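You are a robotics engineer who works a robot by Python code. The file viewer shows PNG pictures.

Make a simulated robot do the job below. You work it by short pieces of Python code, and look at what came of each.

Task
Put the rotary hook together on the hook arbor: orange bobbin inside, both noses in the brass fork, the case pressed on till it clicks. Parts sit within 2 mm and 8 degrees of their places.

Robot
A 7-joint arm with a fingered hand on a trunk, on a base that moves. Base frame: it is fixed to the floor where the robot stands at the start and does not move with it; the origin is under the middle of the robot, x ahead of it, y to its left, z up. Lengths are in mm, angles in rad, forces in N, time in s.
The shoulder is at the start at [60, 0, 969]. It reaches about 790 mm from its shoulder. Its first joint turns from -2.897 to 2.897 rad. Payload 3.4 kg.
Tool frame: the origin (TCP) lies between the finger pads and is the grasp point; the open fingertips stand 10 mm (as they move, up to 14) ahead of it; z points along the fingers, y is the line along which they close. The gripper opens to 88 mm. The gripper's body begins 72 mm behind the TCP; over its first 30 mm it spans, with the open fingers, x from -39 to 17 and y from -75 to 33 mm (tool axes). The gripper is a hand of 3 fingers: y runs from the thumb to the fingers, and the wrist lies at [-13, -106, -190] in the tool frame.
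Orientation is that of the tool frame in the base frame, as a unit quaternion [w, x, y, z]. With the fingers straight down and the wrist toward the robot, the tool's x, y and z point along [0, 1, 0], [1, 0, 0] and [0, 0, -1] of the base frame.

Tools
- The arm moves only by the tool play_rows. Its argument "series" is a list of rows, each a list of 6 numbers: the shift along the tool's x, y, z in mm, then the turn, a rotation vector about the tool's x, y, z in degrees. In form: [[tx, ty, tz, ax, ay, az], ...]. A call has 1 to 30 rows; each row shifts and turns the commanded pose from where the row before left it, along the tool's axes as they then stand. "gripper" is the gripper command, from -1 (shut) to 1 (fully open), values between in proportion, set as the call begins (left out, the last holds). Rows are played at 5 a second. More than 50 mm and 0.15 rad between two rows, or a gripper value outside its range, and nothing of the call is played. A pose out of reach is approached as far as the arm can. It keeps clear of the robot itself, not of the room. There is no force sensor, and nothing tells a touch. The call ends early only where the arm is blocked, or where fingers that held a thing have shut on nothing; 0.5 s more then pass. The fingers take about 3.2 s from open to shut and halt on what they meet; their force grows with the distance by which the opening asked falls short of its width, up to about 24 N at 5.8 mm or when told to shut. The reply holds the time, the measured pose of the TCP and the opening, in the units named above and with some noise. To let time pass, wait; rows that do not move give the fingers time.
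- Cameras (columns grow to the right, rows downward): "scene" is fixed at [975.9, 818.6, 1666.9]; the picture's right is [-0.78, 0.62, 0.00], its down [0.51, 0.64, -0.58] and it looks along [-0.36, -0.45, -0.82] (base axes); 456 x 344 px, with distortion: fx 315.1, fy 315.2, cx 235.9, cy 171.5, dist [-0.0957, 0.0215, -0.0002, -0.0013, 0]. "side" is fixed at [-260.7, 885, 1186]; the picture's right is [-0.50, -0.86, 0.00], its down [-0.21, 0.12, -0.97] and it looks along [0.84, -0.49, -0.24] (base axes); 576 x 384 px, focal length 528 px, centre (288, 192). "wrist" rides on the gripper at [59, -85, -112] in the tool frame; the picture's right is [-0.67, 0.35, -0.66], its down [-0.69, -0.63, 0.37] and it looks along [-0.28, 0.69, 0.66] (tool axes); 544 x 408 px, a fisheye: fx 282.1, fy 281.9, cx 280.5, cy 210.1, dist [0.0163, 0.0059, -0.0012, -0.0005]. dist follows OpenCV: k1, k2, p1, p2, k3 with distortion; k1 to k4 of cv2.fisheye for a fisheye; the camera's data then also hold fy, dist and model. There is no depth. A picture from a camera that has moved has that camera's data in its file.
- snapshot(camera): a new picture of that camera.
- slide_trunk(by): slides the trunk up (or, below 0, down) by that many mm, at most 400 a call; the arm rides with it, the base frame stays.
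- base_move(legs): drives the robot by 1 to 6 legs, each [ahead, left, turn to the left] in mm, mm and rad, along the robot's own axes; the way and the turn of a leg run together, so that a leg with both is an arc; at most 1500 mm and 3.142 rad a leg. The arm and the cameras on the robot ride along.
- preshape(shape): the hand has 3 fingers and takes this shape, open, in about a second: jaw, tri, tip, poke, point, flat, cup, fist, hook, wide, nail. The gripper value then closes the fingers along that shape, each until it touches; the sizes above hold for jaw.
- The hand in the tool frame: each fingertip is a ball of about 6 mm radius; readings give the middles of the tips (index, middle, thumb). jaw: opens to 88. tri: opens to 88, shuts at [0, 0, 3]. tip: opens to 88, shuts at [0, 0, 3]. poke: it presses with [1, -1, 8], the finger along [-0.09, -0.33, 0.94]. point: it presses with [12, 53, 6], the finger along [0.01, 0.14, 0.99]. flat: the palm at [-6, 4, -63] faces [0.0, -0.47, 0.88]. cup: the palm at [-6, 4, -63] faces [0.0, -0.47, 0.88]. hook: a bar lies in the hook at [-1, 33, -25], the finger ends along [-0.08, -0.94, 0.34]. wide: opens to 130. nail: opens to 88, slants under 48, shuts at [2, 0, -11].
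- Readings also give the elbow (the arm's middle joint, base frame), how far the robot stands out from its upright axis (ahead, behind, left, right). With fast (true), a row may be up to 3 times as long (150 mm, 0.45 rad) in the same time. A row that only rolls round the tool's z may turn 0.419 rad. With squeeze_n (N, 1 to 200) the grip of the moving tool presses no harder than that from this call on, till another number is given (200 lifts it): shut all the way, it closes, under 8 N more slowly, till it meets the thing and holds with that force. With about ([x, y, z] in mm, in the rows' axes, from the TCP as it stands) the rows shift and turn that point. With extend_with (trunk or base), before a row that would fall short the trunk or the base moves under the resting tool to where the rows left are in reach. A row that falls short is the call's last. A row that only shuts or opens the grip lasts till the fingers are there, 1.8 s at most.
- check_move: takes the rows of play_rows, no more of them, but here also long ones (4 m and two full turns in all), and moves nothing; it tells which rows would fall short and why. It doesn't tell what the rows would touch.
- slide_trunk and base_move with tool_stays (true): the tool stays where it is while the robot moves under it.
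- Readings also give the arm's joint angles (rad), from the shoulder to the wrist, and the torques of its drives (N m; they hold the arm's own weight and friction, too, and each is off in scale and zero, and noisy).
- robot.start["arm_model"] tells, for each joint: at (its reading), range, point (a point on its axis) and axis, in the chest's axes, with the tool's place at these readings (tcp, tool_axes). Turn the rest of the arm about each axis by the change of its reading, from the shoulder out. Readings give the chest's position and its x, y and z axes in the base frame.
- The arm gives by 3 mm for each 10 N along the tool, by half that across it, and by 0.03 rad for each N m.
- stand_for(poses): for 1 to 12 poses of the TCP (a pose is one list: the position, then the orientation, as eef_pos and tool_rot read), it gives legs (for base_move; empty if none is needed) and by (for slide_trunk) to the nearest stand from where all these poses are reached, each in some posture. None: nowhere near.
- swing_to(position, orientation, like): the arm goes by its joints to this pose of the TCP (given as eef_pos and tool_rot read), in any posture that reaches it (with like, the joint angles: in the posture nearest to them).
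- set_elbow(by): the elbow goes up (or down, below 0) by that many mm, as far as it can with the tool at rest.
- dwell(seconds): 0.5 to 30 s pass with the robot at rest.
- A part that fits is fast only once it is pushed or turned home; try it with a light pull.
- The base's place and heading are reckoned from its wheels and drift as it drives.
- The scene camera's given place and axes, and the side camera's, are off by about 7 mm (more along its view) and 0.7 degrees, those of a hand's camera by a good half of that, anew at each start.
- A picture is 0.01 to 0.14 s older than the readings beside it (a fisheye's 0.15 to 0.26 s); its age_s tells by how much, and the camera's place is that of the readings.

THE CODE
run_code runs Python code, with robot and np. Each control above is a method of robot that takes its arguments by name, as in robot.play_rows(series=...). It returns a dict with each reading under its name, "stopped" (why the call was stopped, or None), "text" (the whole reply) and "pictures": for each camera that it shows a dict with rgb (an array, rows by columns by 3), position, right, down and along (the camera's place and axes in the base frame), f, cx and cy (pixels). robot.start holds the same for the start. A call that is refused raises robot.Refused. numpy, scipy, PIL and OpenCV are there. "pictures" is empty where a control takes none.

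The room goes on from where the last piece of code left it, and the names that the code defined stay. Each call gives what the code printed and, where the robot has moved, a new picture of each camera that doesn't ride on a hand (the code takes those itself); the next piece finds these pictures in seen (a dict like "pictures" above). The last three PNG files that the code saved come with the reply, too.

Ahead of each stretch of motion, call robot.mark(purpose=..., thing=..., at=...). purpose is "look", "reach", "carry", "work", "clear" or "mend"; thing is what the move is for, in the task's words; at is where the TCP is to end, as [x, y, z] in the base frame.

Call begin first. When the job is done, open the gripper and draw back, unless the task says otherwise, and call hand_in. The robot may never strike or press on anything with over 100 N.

Request:
begin()

```text
The code runs in /workdir/runs/start0.
t: 0.0
eef_pos: [161.6, 436.8, 1117.3]
tool_rot: [0.0, 0.707, 0.707, -0.001]
opening: 87.5
shape: jaw
fingertips: [[4.9, 48.7, 2.0], [-9.0, 50.5, 3.3], [0.0, -49.8, 1.4]]
joint angles: [-1.798, 0.407, -0.358, 0.925, -0.51, 1.737, 1.36]
joint torques: [0.99, -8.96, 0.03, -4.17, -0.41, -0.17, 0.19]
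elbow: [43.5, 130.2, 1196.6]
trunk travel left (down, up): [-442.0, 148.0]
robot x, y, heading: [-1.5, -2.3, 0.004]
stands out: [245.0, 245.0, 515.0, 236.0]
chest position: [-0.4, 0.7, 968.2]
chest axes: [[1.0, 0.0, 0.0009], [0.0, 1.0, -0.0013], [-0.0009, 0.0013, 1.0]]
at 0 s; pictures: scene, side
```

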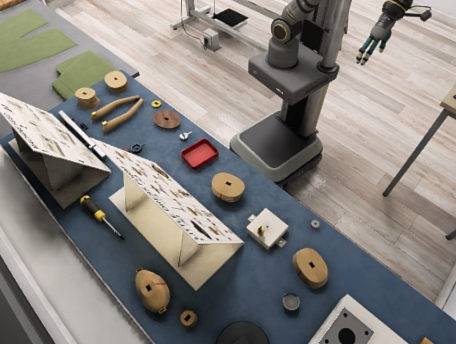

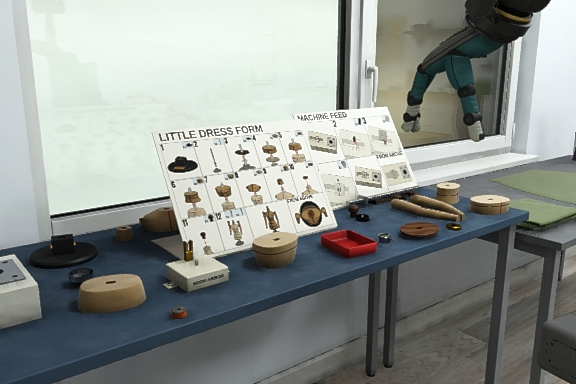

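```python
from PIL import Image
import cv2, json
print(robot.start.keys())
print(robot.start['text'])
print(robot.start['arm_model'])
for k,p in robot.start['pictures'].items():
    print(k,{a:b for a,b in p.items() if a!='rgb'})
def save(rgb,name,box=None,s=3):
    im=Image.fromarray(rgb)
    if box: im=im.crop(box)
    im=im.resize((int(im.width*s),int(im.height*s)),Image.BICUBIC); im.save(name)
save(robot.start['pictures']['scene']['rgb'],'a.png',None,3)
save(robot.start['pictures']['side']['rgb'],'b.png',(0,90,576,384),3)
```

```text
dict_keys(['stopped', 'text', 't', 'eef_pos', 'tool_rot', 'opening', 'shape', 'fingertips', 'joint angles', 'joint torques', 'elbow', 'trunk travel left (down, up)', 'robot x, y, heading', 'stands out', 'chest position', 'chest axes', 'pictures', 'arm_model'])
t: 0.0
eef_pos: [161.6, 436.8, 1117.3]
tool_rot: [0.0, 0.707, 0.707, -0.001]
opening: 87.5
shape: jaw
fingertips: [[4.9, 48.7, 2.0], [-9.0, 50.5, 3.3], [0.0, -49.8, 1.4]]
joint angles: [-1.798, 0.407, -0.358, 0.925, -0.51, 1.737, 1.36]
joint torques: [0.99, -8.96, 0.03, -4.17, -0.41, -0.17, 0.19]
elbow: [43.5, 130.2, 1196.6]
trunk travel left (down, up): [-442.0, 148.0]
robot x, y, heading: [-1.5, -2.3, 0.004]
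stands out: [245.0, 245.0, 515.0, 236.0]
chest position: [-0.4, 0.7, 968.2]
chest axes: [[1.0, 0.0, 0.0009], [0.0, 1.0, -0.0013], [-0.0009, 0.0013, 1.0]]
{'at': [-1.79699, 0.40719, -0.35849, 0.92555, -0.50999, 1.73625, 1.36014], 'range': [[-2.86234, 2.86234], [-1.46608, 2.05949], [-2.56563, 2.56563], [0.03491, 2.56563], [-2.86234, 2.86234], [-2.00713, 2.00713], [-3.00197, 3.00197]], 'point': [[60.7, -1.1, -153.2], [60.9, -1.2, 0.3], [54.0, 28.8, 72.1], [43.1, 130.4, 226.9], [44.1, 217.8, 285.2], [58.1, 421.5, 339.5], [100.1, 421.6, 283.5]], 'axis': [[-0.0009, 0.0013, -1.0], [-0.9745, -0.2243, 0.0006], [-0.088, 0.3848, 0.9188], [-0.985, 0.1041, -0.138], [0.0659, 0.9641, 0.2571], [-0.7816, 0.21, -0.5873], [0.6009, 0.0012, -0.7993]], 'slides': [False, False, False, False, False, False, False], 'tcp': [163.8, 434.4, 149.6], 'tool_axes': [[0.0001, 1.0, 0.0016], [1.0, -0.0001, -0.0011], [-0.0011, 0.0016, -1.0]]}
scene {'position': array([ 975.9,  818.6, 1666.9]), 'right': array([-0.7808,  0.6248,  0.    ]), 'down': array([ 0.5098,  0.6371, -0.5781]), 'along': array([-0.3612, -0.4513, -0.816 ]), 'f': 315.1, 'cx': 235.9, 'cy': 171.5, 'fy': 315.2, 'dist': array([-0.0957,  0.0215, -0.0002, -0.0013,  0.    ]), 'model': 'radial', 'age_s': 0.034}
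wrist {'position': array([  75.7,  496. , 1230.3]), 'right': array([ 0.3476, -0.6713,  0.6546]), 'down': array([-0.6307, -0.684 , -0.3667]), 'along': array([ 0.6939, -0.2853, -0.6611]), 'f': 282.1, 'cx': 280.5, 'cy': 210.1, 'fy': 281.9, 'dist': array([ 0.0163,  0.0059, -0.0012, -0.0005]), 'model': 'fisheye', 'age_s': 0.229}
side {'position': array([-260.7,  885. , 1186. ]), 'right': array([-0.5035, -0.864 ,  0.    ]), 'down': array([-0.2093,  0.122 , -0.9702]), 'along': array([ 0.8383, -0.4885, -0.2422]), 'f': 527.5, 'cx': 288.0, 'cy': 192.0, 'age_s': 0.049}
at 0 s; pictures: a.png, b.png
```

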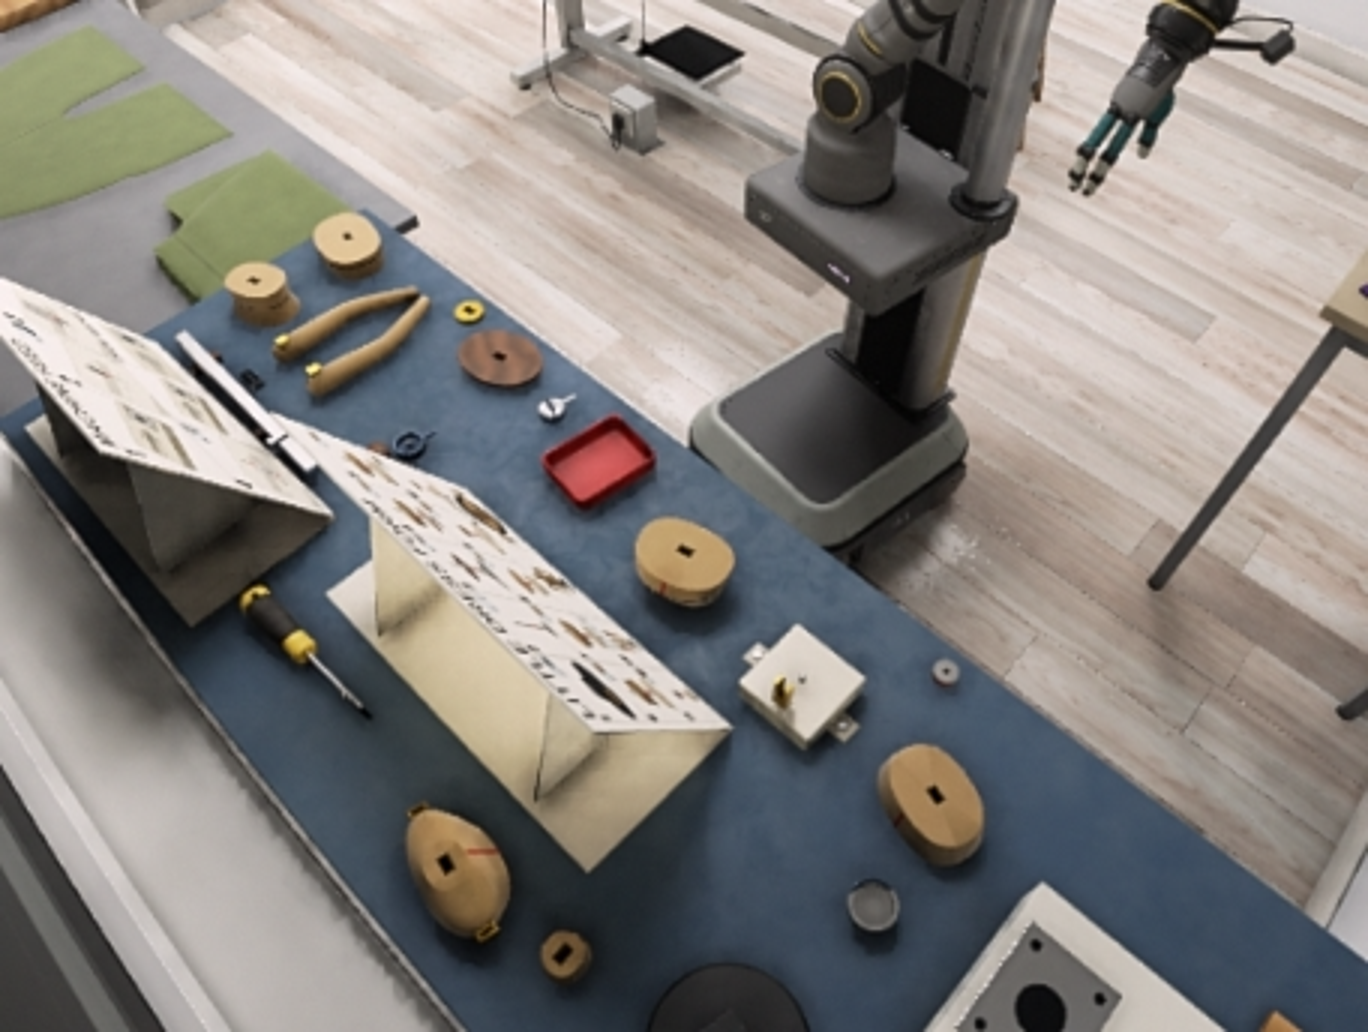

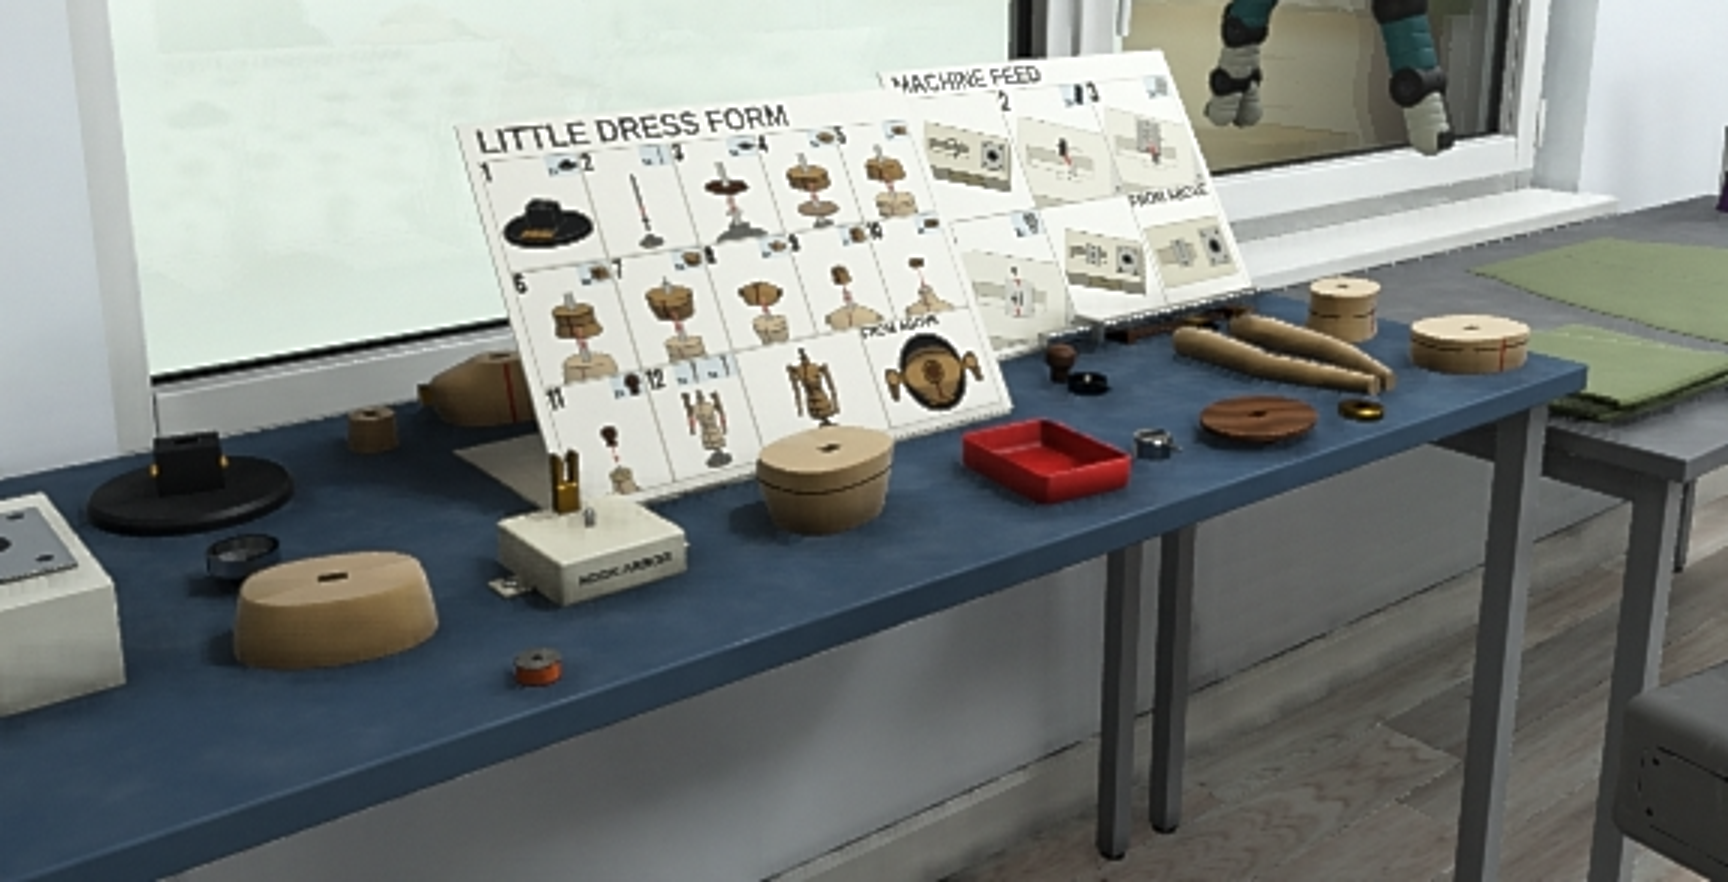

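```python
from scipy.spatial.transform import Rotation as Rot
from scipy.optimize import least_squares
np.set_printoptions(precision=3,suppress=True,linewidth=150)
def Kof(p): return np.array([[p['f'],0,p['cx']],[0,p.get('fy',p['f']),p['cy']],[0,0,1.]])
def Rof(p):
    R=np.array([p['right'],p['down'],p['along']],float).T
    u,s,vt=np.linalg.svd(R); return u@vt
def ray(p,uv):
    uv=np.array(uv,float).reshape(-1,1,2); K=Kof(p)
    if p.get('model')=='fisheye': n=cv2.fisheye.undistortPoints(uv,K,np.array(p['dist'],float))
    elif 'dist' in p: n=cv2.undistortPoints(uv,K,np.array(p['dist'],float))
    else: n=cv2.undistortPoints(uv,K,None)
    n=n.reshape(-1,2); d=np.c_[n,np.ones(len(n))]@Rof(p).T
    d/=np.linalg.norm(d,axis=1)[:,None]
    return d[0] if len(d)==1 else d
def proj(p,X):
    X=np.array(X,float).reshape(-1,3); c=(X-p['position'])@Rof(p); K=Kof(p)
    if p.get('model')=='fisheye':
        r=np.hypot(c[:,0],c[:,1])+1e-12; th=np.arctan2(r,c[:,2]); k=p['dist']
        td=th*(1+k[0]*th**2+k[1]*th**4+k[2]*th**6+k[3]*th**8)
        uv=np.c_[K[0,0]*td*c[:,0]/r+K[0,2],K[1,1]*td*c[:,1]/r+K[1,2]]
    else:
        uv=cv2.projectPoints(c,np.zeros(3),np.zeros(3),K,np.array(p.get('dist',np.zeros(5)),float))[0].reshape(-1,2)
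    return uv[0] if len(uv)==1 else uv
def tri(obs):
    A=np.zeros((3,3));b=np.zeros(3)
    for p,uv in obs:
        d=ray(p,uv);M=np.eye(3)-np.outer(d,d);A+=M;b+=M@p['position']
    X=np.linalg.solve(A,b)
    return X,[np.round(proj(p,X)-uv,1) for p,uv in obs]
def onz(p,uv,z):
    d=ray(p,uv); return p['position']+d*((z-p['position'][2])/d[...,2])[...,None]
def snap(cam,n=1):
    ims=[]
    for i in range(n):
        r=robot.snapshot(camera=cam); p=r['pictures'][cam]; ims.append(p['rgb'].astype(float))
    p=dict(p); p['rgb']=np.mean(ims,0).round().astype(np.uint8); p['r']={k:v for k,v in r.items() if k!='pictures'}
    return p
sc0=snap('scene',6); sd0=snap('side',6); w0=snap('wrist',2)
print(sc0['r']['text'])
for n,a,b in [('bobbin',(946/3,670/3),(538/3,90+659/3)),('cup',(873/3,903/3),(243/3,90+548/3)),('case',(552/3,406/3),(1153/3,90+435/3)),('basket',(409/3,442/3),(1088/3,90+378/3)),('pin',(802/3,678/3),(589/3,90+510/3)),('wood1',(686/3,551/3),(828/3,90+447/3)),('wood2',(935/3,794/3),(333/3,90+577/3)),('wood3',(347/3,236/3),(1471/3,90+327/3))]:
    print(n,tri([(sc0,np.array(a)-.5),(sd0,np.array(b)-.5)]))
def mont(items,name,s=8,w=25):
    ims=[]
    for p,c in items:
        im=Image.fromarray(p['rgb']).crop((int(c[0]-w),int(c[1]-w),int(c[0]+w),int(c[1]+w))).resize((2*w*s,2*w*s),Image.BICUBIC); ims.append(np.array(im))
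    n=len(ims);h=(n+1)//2
    while len(ims)<2*h: ims.append(ims[0]*0)
    Image.fromarray(np.vstack([np.hstack(ims[:h]),np.hstack(ims[h:])])).save(name)
mont([(sc0,(315,223)),(sc0,(291,302)),(sc0,(184,136)),(sc0,(137,148)),(sc0,(267,228)),(sd0,(179,312)),(sd0,(81,275)),(sd0,(384,237)),(sd0,(362,217)),(sd0,(195,262))],'a.png',7)
save(w0['rgb'],'b.png',None,2)
```

```text
taken
bobbin (array([518.284, 638.038, 788.294]), [array([0.2, 0.4]), array([ 0.7, -0.3])])
cup (array([740.192, 756.231, 797.685]), [array([-0.2, -0.3]), array([-0.5,  0.1])])
case (array([641.175,  93.001, 794.092]), [array([0.4, 1.9]), array([ 2.3, -2.1])])
basket (array([806.402,  27.532, 788.333]), [array([0.5, 2. ]), array([ 2. , -1.8])])
pin (array([649.975, 558.532, 815.204]), [array([0.1, 0.2]), array([ 0.3, -0.1])])
wood1 (array([653.641, 378.635, 827.373]), [array([0.4, 1.2]), array([ 1.5, -1.1])])
wood2 (array([631.183, 723.16 , 812.092]), [array([-0.1, -0.2]), array([-0.3,  0.1])])
wood3 (array([ 702.04 , -348.497,  812.429]), [array([0.4, 2.5]), array([ 2.5, -2.8])])
at 0 s; pictures: a.png, b.png
```

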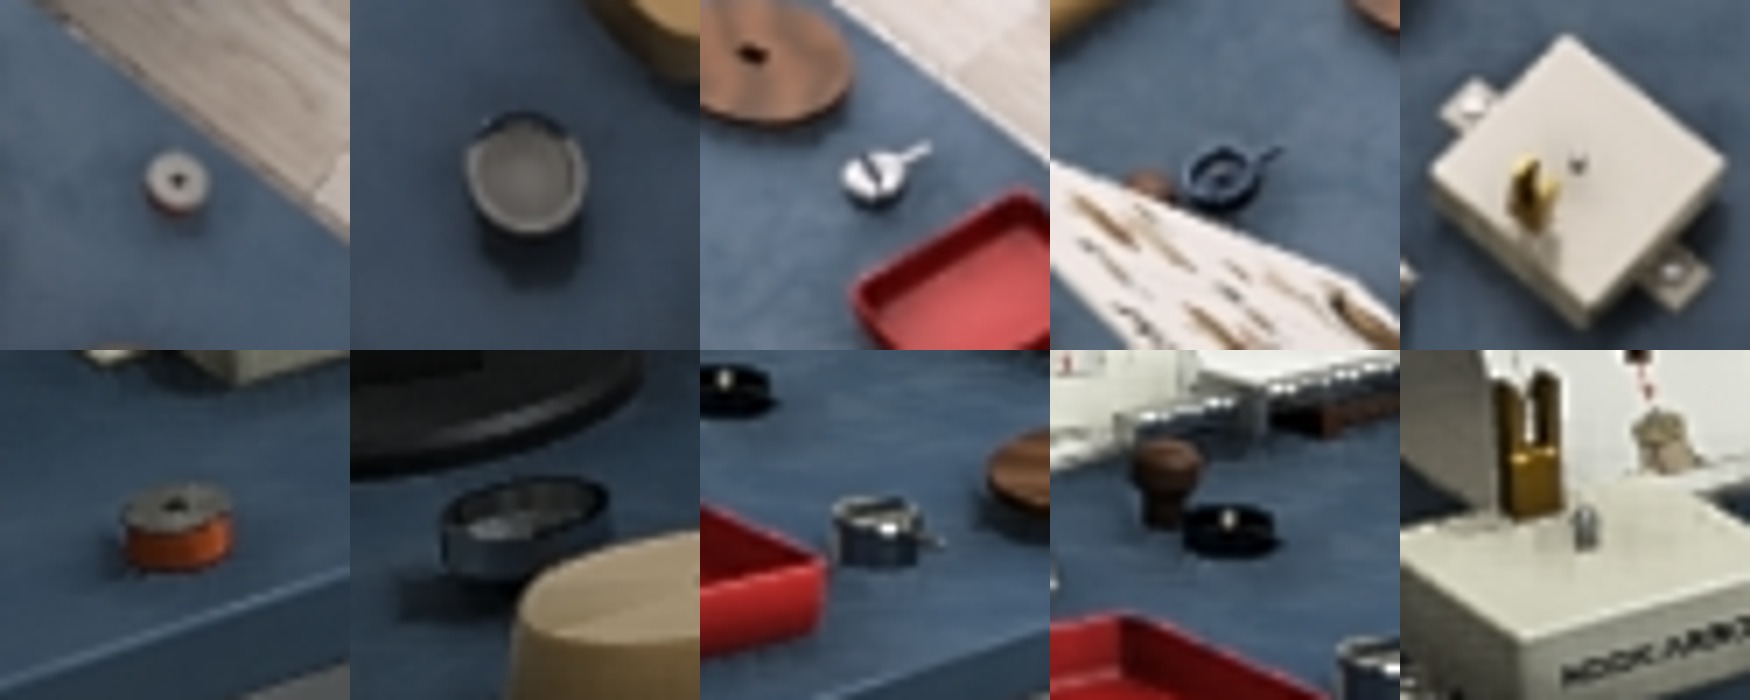

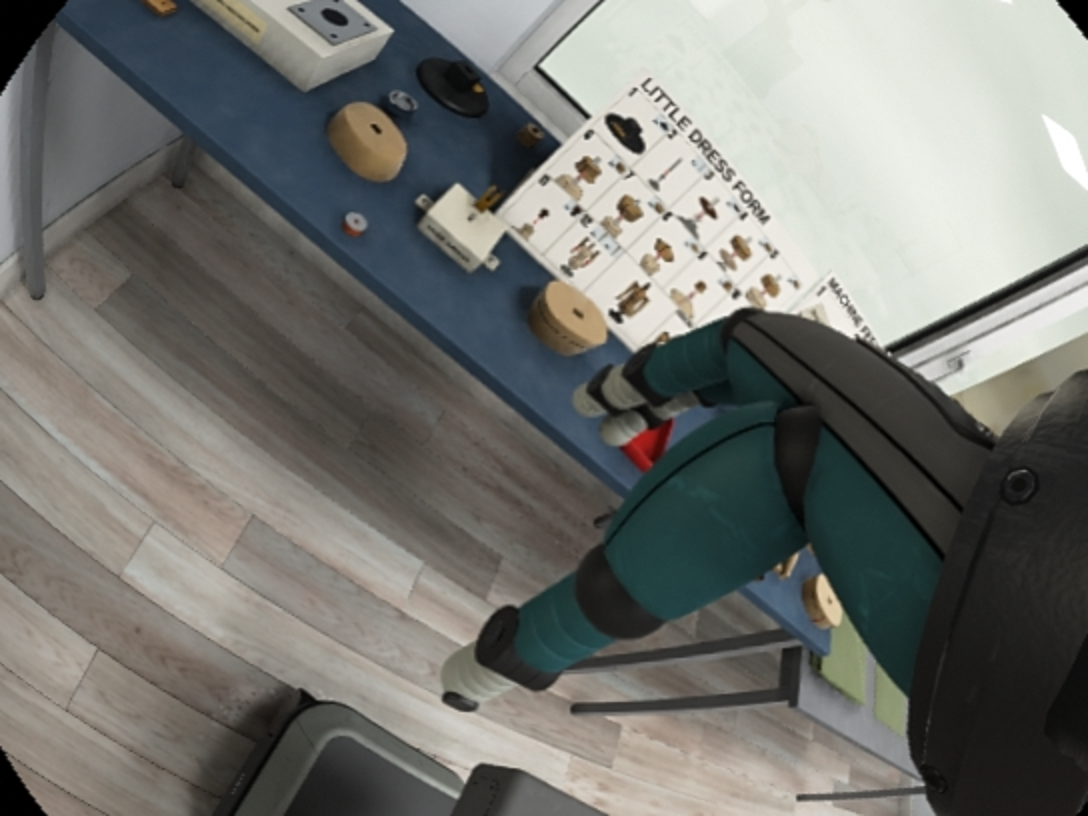

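```python
from PIL import ImageDraw
def crop(p,box,name,s=6,grid=10,pts=None,gamma=1.0,lines=None):
    rgb=(255*(p['rgb']/255.)**gamma).astype(np.uint8)
    im=Image.fromarray(rgb).crop(box); im=im.resize((im.width*s,im.height*s),Image.BICUBIC); d=ImageDraw.Draw(im)
    f=lambda u,v:((u-box[0]+.5)*s,(v-box[1]+.5)*s)
    if grid:
        for u in range(int(np.ceil(box[0]/grid))*grid,box[2],grid):
            x,_=f(u,0); d.line([(x,0),(x,6)],fill=(255,255,0)); d.text((x-8,7),str(u),fill=(255,0,0))
            for v in range(int(np.ceil(box[1]/grid))*grid,box[3],grid):
                _,y=f(u,v); d.rectangle([x-.5,y-.5,x+.5,y+.5],fill=(255,255,0))
        for v in range(int(np.ceil(box[1]/grid))*grid,box[3],grid):
            _,y=f(0,v); d.line([(0,y),(6,y)],fill=(255,255,0)); d.text((8,y-5),str(v),fill=(255,0,0))
    if pts is not None:
        for u,v in np.array(pts).reshape(-1,2):
            x,y=f(u,v); d.ellipse([x-1.2,y-1.2,x+1.2,y+1.2],fill=(255,0,0))
    if lines is not None:
        for L in lines: d.line([f(u,v) for u,v in L],fill=(0,255,0),width=1)
    if name: im.save(name)
    return im
crop(sc0,(0,70,230,260),'a.png',6)
crop(sc0,(170,160,400,344),'b.png',6)
crop(sd0,(140,95,440,325),'c.png',5)
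```

```text
at 0 s; pictures: a.png, b.png, c.png
```

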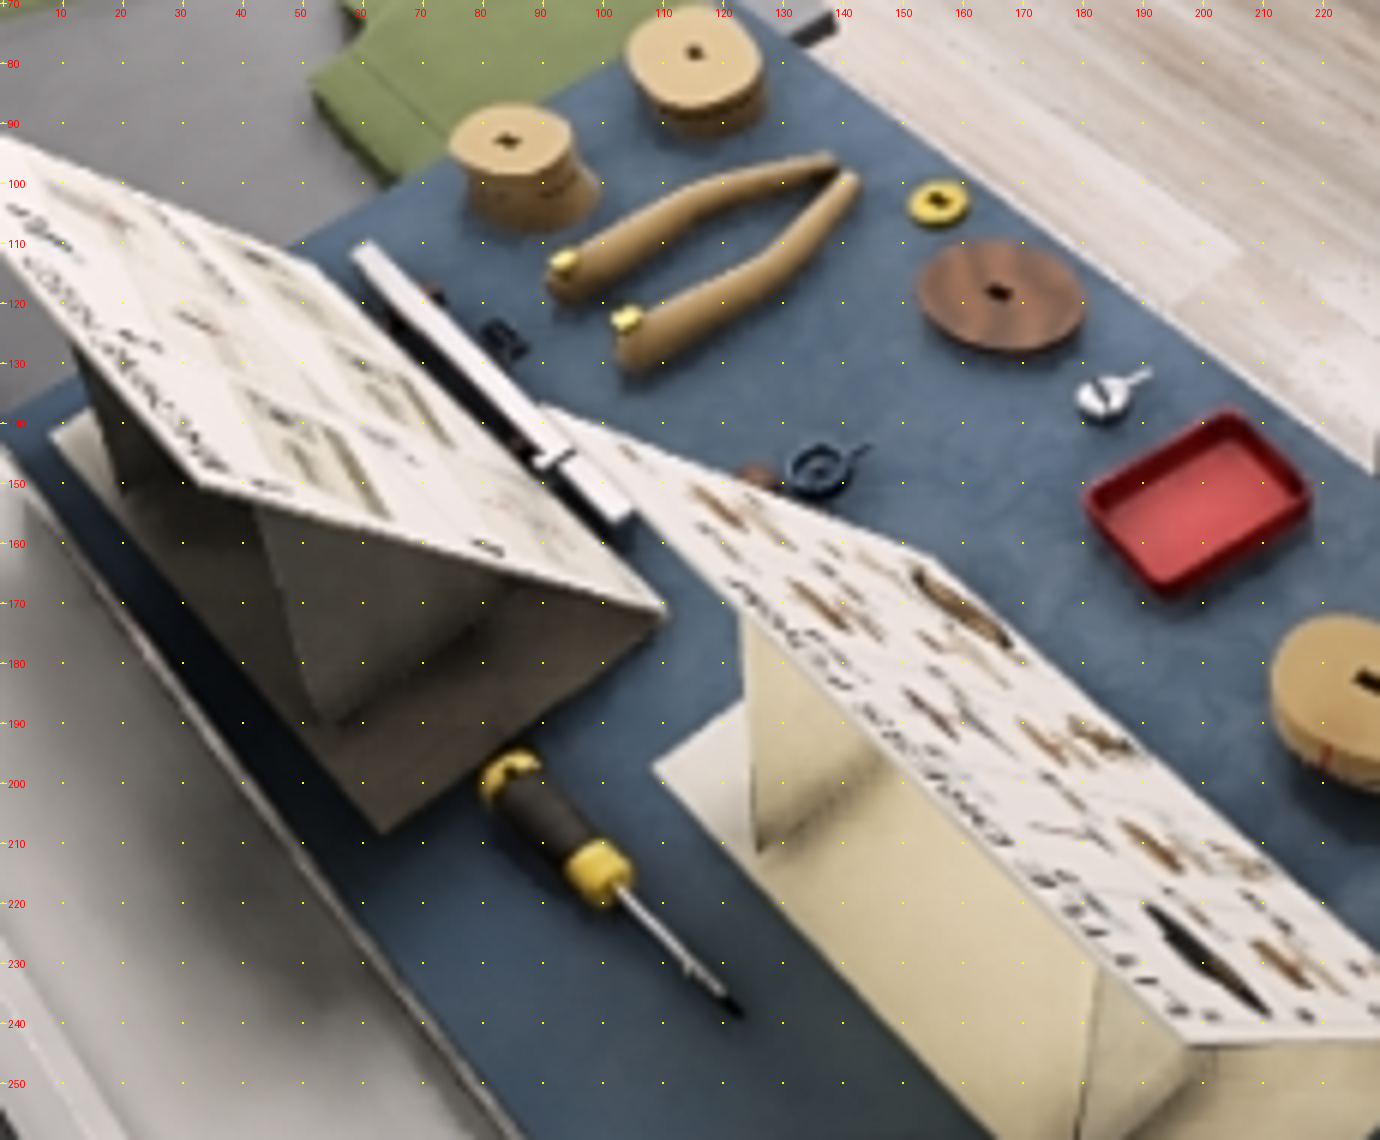

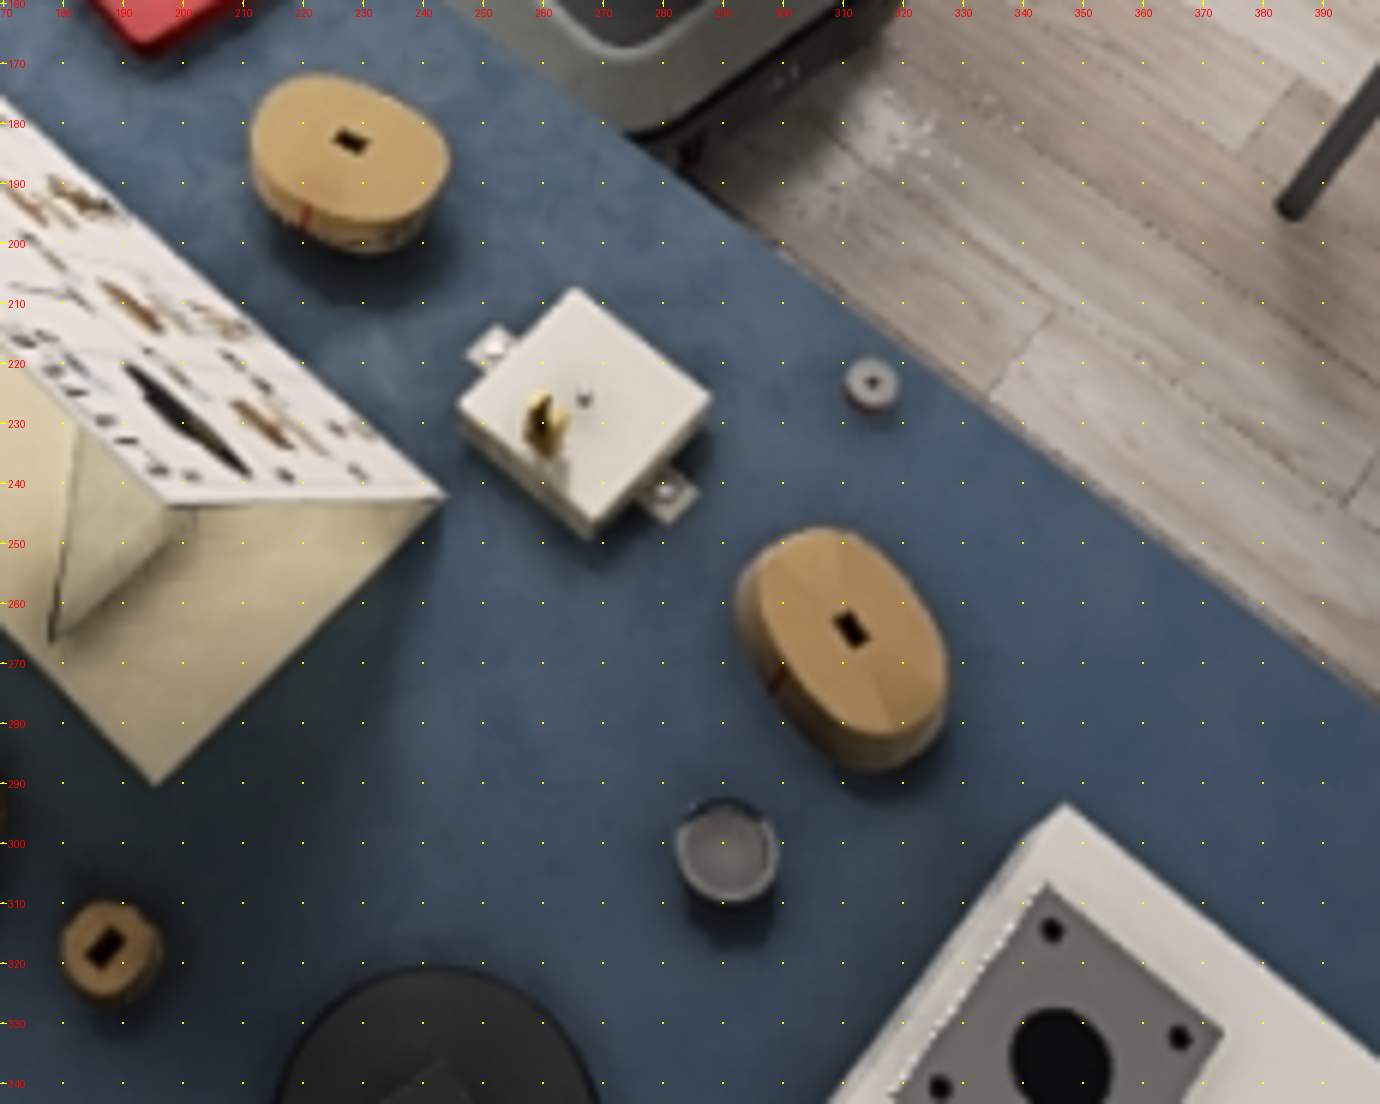

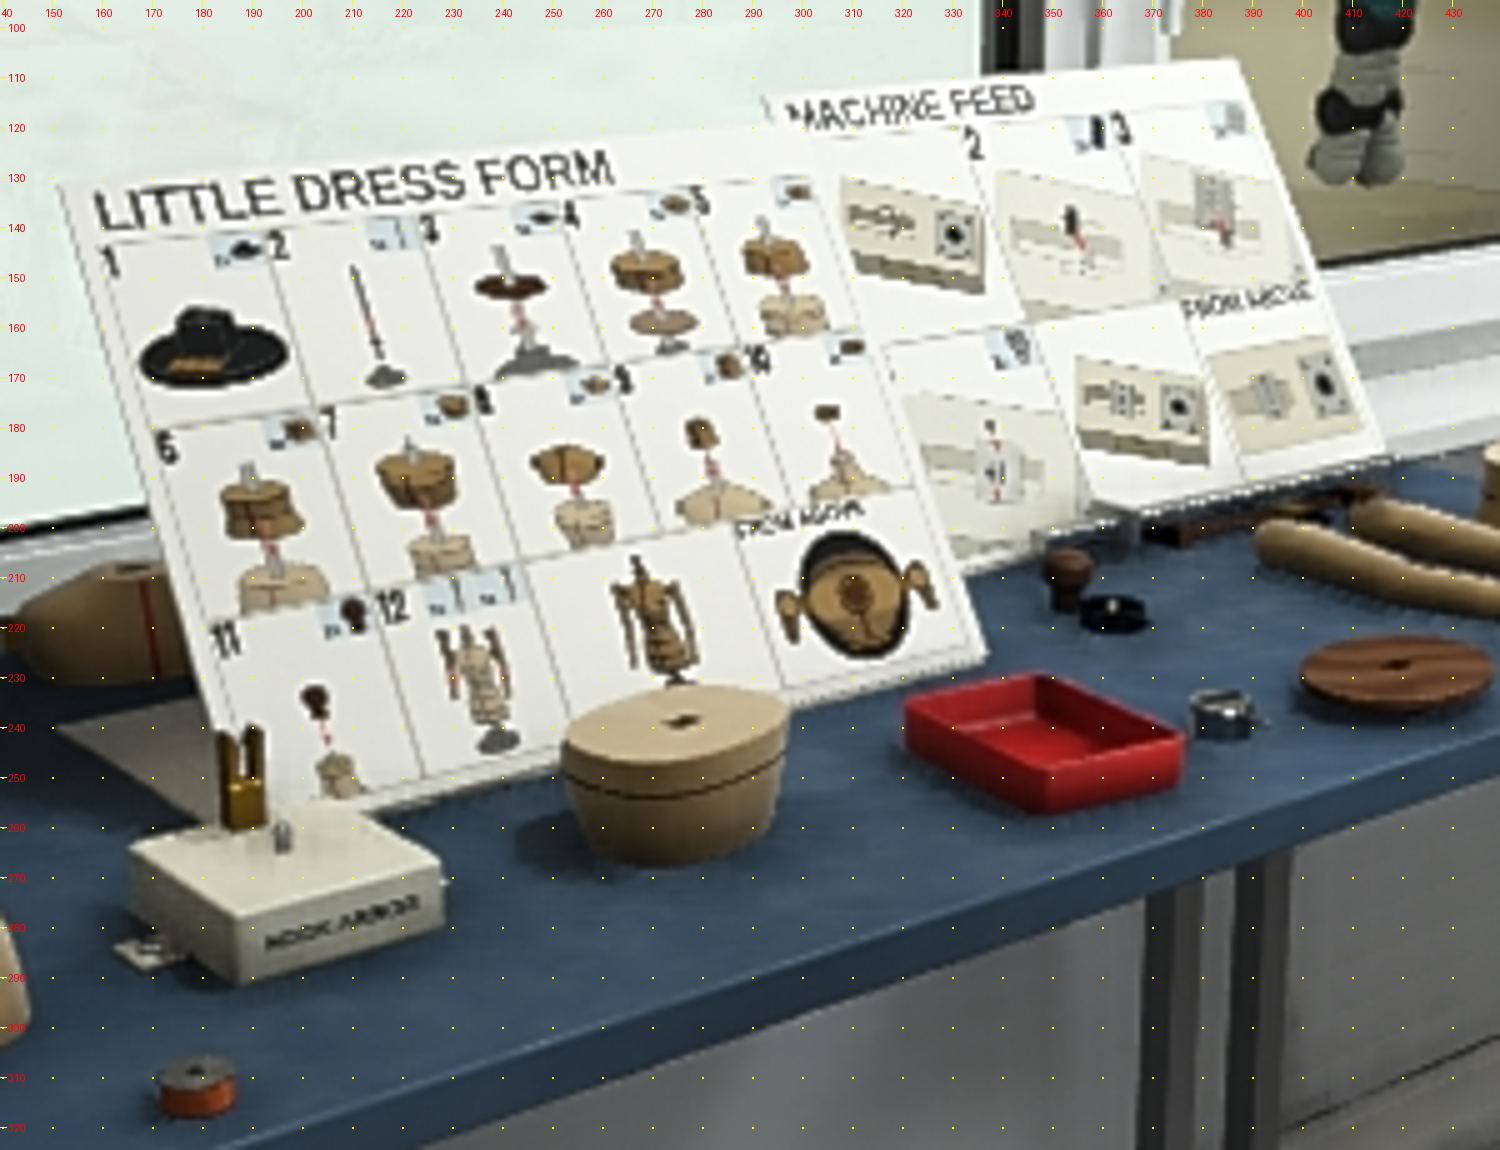

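```python
w0=snap('wrist',6)
crop(w0,(140,0,340,190),'a.png',7)
crop(sd0,(0,210,150,340),'b.png',7)
crop(sd0,(380,0,576,260),'c.png',5)
```

```text
at 0 s; pictures: a.png, b.png, c.png
```

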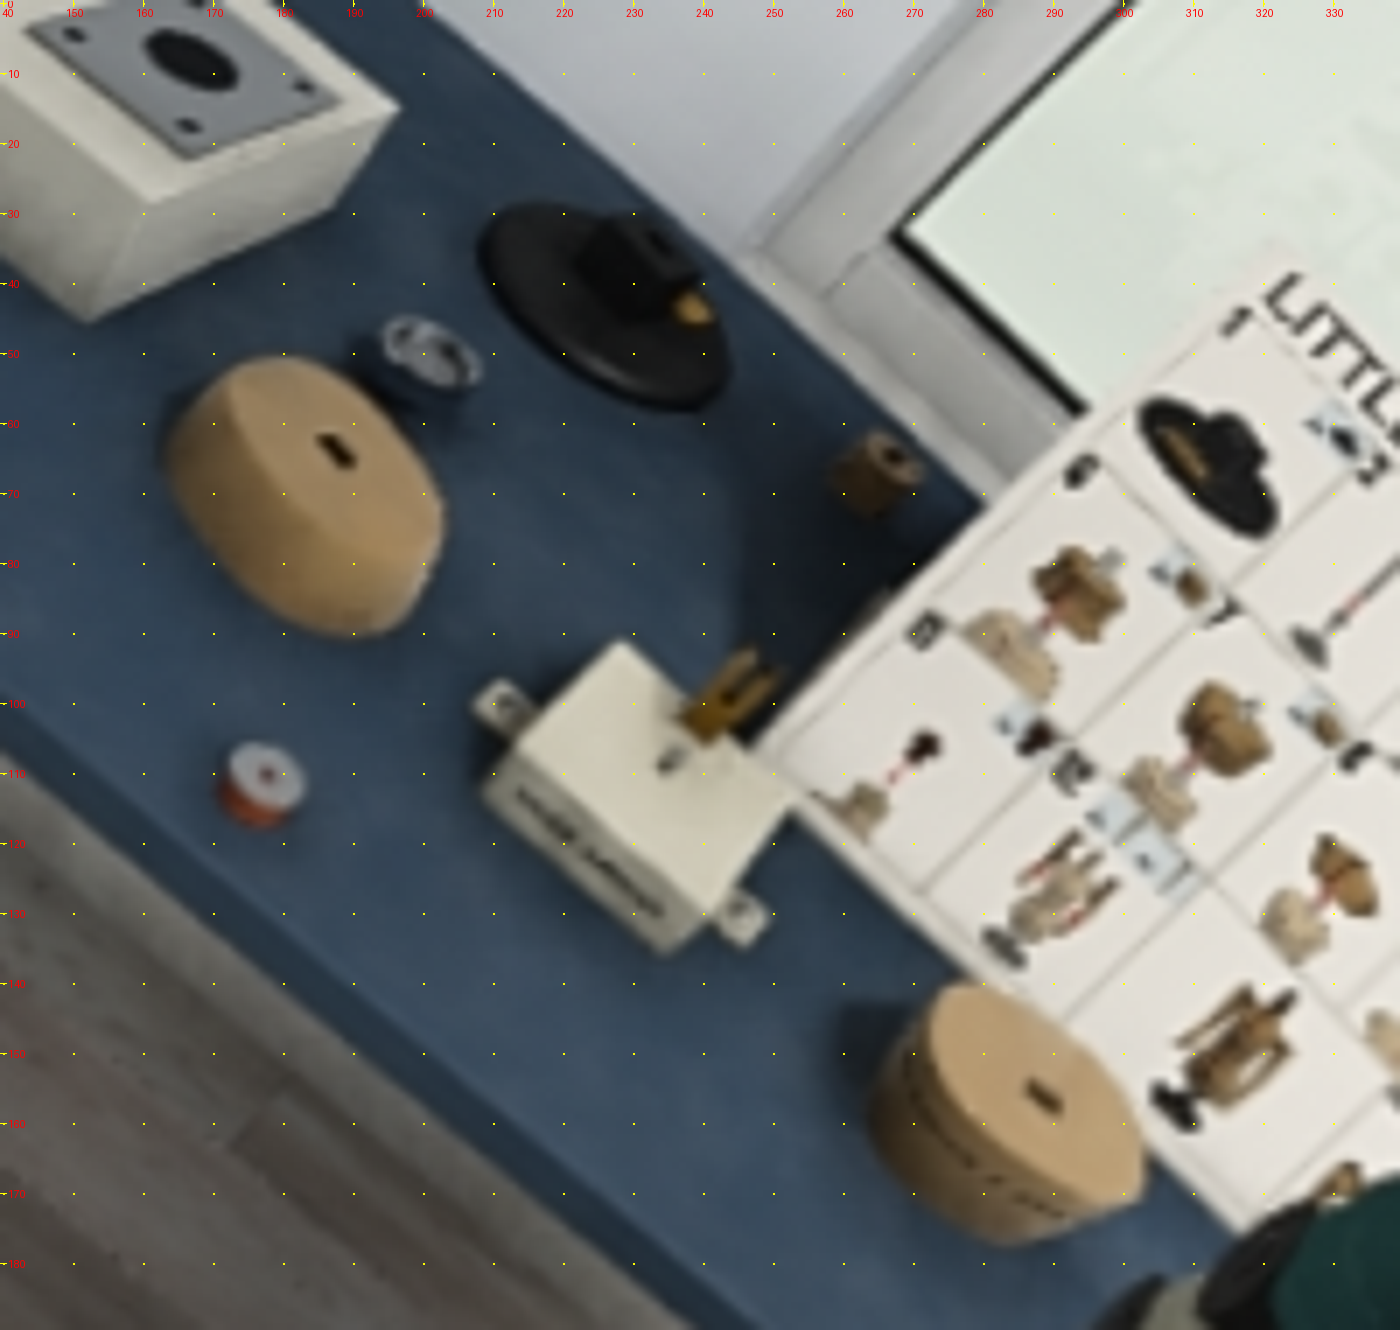

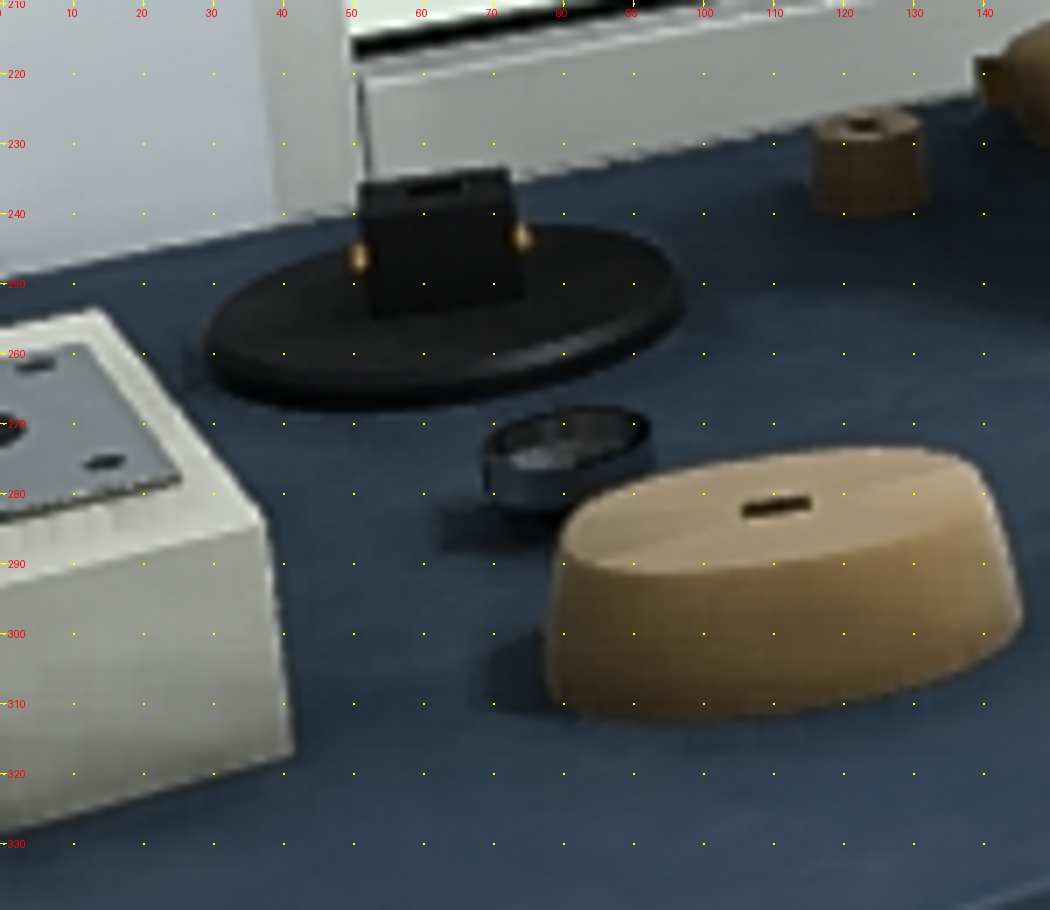

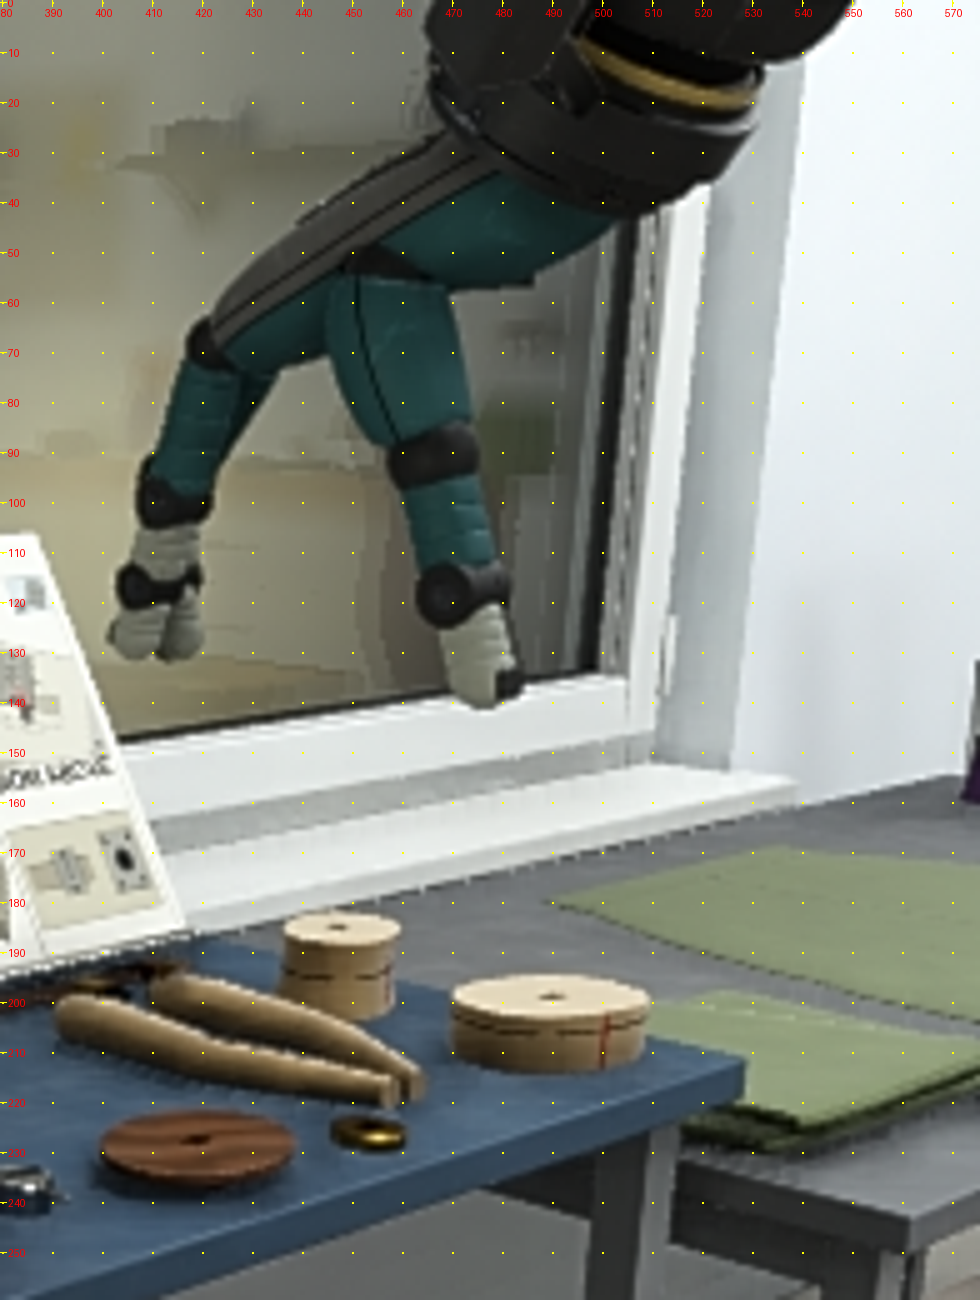

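```python
def px(box,s): return lambda x,y:np.array([box[0]+x/s-.5,box[1]+y/s-.5])
A=px((0,70),6);B=px((170,160),6);C=px((140,95),5);W=px((140,0),7);D=px((0,210),7);E=px((380,0),5)
O={'bob':{'sc':B(872,382),'sd':C(195,1068),'w':W(267,775)},
'wood1':{'sc':B(351,141),'sd':C(682,721),'w':W(1043,1097)},
'wood2':{'sc':B(851,629),'sd':D(776,506),'w':W(336,451)},
'neck':{'sc':B(105,947),'sd':D(863,124),'w':W(893,456)},
'h1':{'sc':B(1052,930),'sd':D(103,461),'w':W(188,126)},
'h2':{'sc':B(939,1087),'sd':D(35,365),'w':W(304,87)},
'h3':{'sc':B(1179,1038),'w':W(73,35)},
'bedc':{'sc':B(1066,801),'sd':D(266,521),'w':W(154,203)},
'aFL':{'sc':B(713,398),'sd':C(238,918),'w':W(514,748)},
'aFR':{'sc':B(575,286),'sd':C(443,862),'w':W(700,912)},
'aBL':{'sc':B(595,520),'sd':C(128,847),'w':W(620,639)},
'aBR':{'sc':B(456,405),'w':W(802,794)},
'aFLb':{'sd':C(243,985),'w':W(480,795)},
'aFRb':{'sd':C(445,926),'w':W(664,956)},
'pin':{'sc':B(584,400),'sd':C(283,824),'w':W(679,752)},
'b1TL':{'sc':B(168,503),'sd':C(58,184),'w':W(1283,236)},
'b1BL':{'sc':B(449,495),'w':W(748,745)},
'b1BR':{'sc':A(935,557),'sd':C(990,657)},
'b2TL':{'sc':A(200,485),'sd':C(764,96)},
'b2BR':{'sc':A(314,262),'sd':C(1390,455)},
'wood3':{'sc':A(695,52),'sd':E(552,996)},
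'wood4':{'sc':A(507,140),'sd':E(338,927)},
'disc':{'sc':A(999,292),'sd':E(197,1139)},
'ring':{'sc':A(937,200),'sd':E(367,1127)},
'post':{'sc':A(818,467),'sd':C(1112,603)},
'case':{'sc':A(1102,396),'sd':C(1222,700)},
'cup':{'sc':B(727,851),'sd':D(567,441),'w':W(431,352)},
'b1back':{'sc':B(155,787),'sd':C(52,728)},
'thumb':{'sd':E(486,678),'sc':np.array([1143/3-.5,152/3-.5])},
'index':{'sd':E(134,634),'sc':np.array([1088/3-.5,189/3-.5])},
}
cams0={'sc':sc0,'sd':sd0,'w':w0}
def adj(p,x):
    q=dict(p); R=Rot.from_rotvec(x[3:6]).as_matrix()@Rof(p); q['position']=p['position']+x[:3]; q['right'],q['down'],q['along']=R.T; return q
def q2R(q): return Rot.from_quat([q[1],q[2],q[3],q[0]]).as_matrix()
def R2q(R):
    q=Rot.from_matrix(R).as_quat(); return [float(q[3]),float(q[0]),float(q[1]),float(q[2])]
names=list(O); X0=np.array([tri([(cams0[c],uv) for c,uv in O[n].items()])[0] for n in names])
R0=q2R(robot.start['tool_rot']);P0=np.array(robot.start['eef_pos']);ft=np.array(robot.start['fingertips'])
def res(x):
    cs={c:adj(cams0[c],x[6*i:6*i+6]) for i,c in enumerate(cams0)}; X=dict(zip(names,x[19:].reshape(-1,3))); r=[]
    for n in names:
        for c,uv in O[n].items(): r+=list((proj(cs[c],X[n])-uv)/(0.4 if n not in('thumb','index') else 1))
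    for i,(a,b) in enumerate([(6,.008),(6,.008),(3,.006)]): r+=list(x[6*i:6*i+3]/a)+list(x[6*i+3:6*i+6]/b)
    for n in ['aFLb','aFRb']: r.append((X[n][2]-x[18])/.7)
    for n in ['b1BL','b1BR','b2BR','b1back']: r.append((X[n][2]-x[18]-2)/1.5)
    r+=list((X['thumb']-P0-R0@ft[2])/1.5)+list((X['index']-P0-R0@ft[0])/1.5)
    return np.array(r)
s=least_squares(res,np.r_[np.zeros(18),778,X0.ravel()],loss='soft_l1',x_scale='jac')
print(s.cost,s.x[:18].reshape(3,6),s.x[18]); M=dict(zip(names,s.x[19:].reshape(-1,3)))
xsc,xsd=s.x[:6],s.x[6:12]; SC=adj(sc0,xsc); SD=adj(sd0,xsd); ZT=s.x[18]
for n in names: print(n,M[n].round(1))
for n,uv in [('edge',B(620,130)),('edge',B(1380,708)),('edge',A(830,55)),('b2BL',A(668,610)),('rod',A(620,520)),('tray',A(1083,497)),('tray',A(1228,407))]: print(n,onz(SC,uv,ZT))
print('b1TR',onz(SC,A(540,404),M['b1TL'][2]))
print('knob',tri([(SC,A(757,478)),(SD,C(1068,560))]))
print('bnose',onz(SC,A(872,446),ZT+6),'cnose',onz(SC,A(1151,372),ZT+12))
print('fork',tri([(SC,B(548,412)),(SD,C(240,728))]))
for uv in [(745,180),(868,283),(1018,200)]: print('plat',onz(SC,np.array(uv)/3,815))
```

```text
24.847908119698804 [[ -1.235 -15.657  -4.978   0.014  -0.003  -0.002]
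 [ -4.658   2.101   6.775   0.003  -0.002  -0.002]
 [ -2.822  -0.73    2.306   0.001   0.001   0.007]] 780.9151520306298
bob [525.  637.9 791.3]
wood1 [657.1 377.9 828.4]
wood2 [636.2 722.7 816. ]
neck [979.2 620.1 804.5]
h1 [675.3 868.1 845.3]
h2 [754.9 878.6 845. ]
h3 [666.8 930.  844.7]
bedc [629.6 837.3 840.7]
aFL [601.3 595.1 807.6]
aFR [612.6 508.6 807.7]
aBL [689.9 607.6 807.9]
aBR [703.9 519.2 809.4]
aFLb [602.5 593.9 780.8]
aFRb [613.5 508.1 780.9]
pin [654.1 557.6 818.3]
b1TL [ 879.4  564.2 1043.4]
b1BL [730.8 548.2 788.1]
b1BR [783.7 128.3 781.3]
b2TL [1073.4   89.9 1039.9]
b2BR [ 989.9 -344.7  785.2]
wood3 [ 699.6 -343.2  807.8]
wood4 [ 844.  -324.3  821.4]
disc [647.3 -21.2 790.1]
ring [ 633.5 -125.9  783.2]
post [806.7  31.9 788.8]
case [644.1  94.  791.9]
cup [744.9 756.3 801.9]
b1back [922.4 572.2 781.3]
thumb [ 111.8  436.7 1115.6]
index [ 211.2  442.3 1115.1]
edge [517.371 440.365 780.915]
edge [453.848 910.602 780.915]
edge [ 615.339 -312.774  780.915]
b2BL [924.313  64.534 780.915]
rod [918.116 -13.494 780.915]
tray [692.658 145.096 780.915]
tray [584.873 141.649 780.915]
b1TR [ 935.432  147.48  1043.357]
knob (array([842.751,  33.216, 805.333]), [array([0.1, 0.3]), array([ 0.3, -0.3])])
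bnose [773.024  36.919 786.915] cnose [610.709  98.111 792.915]
fork (array([685.028, 562.401, 849.569]), [array([-0.1, -0.3]), array([-0.4,  0.2])])
plat [188.729 -77.87  815.   ]
plat [204.206 193.302 815.   ]
plat [-99.058 199.438 815.   ]
at 0 s; pictures: none, as the robot has not moved
```

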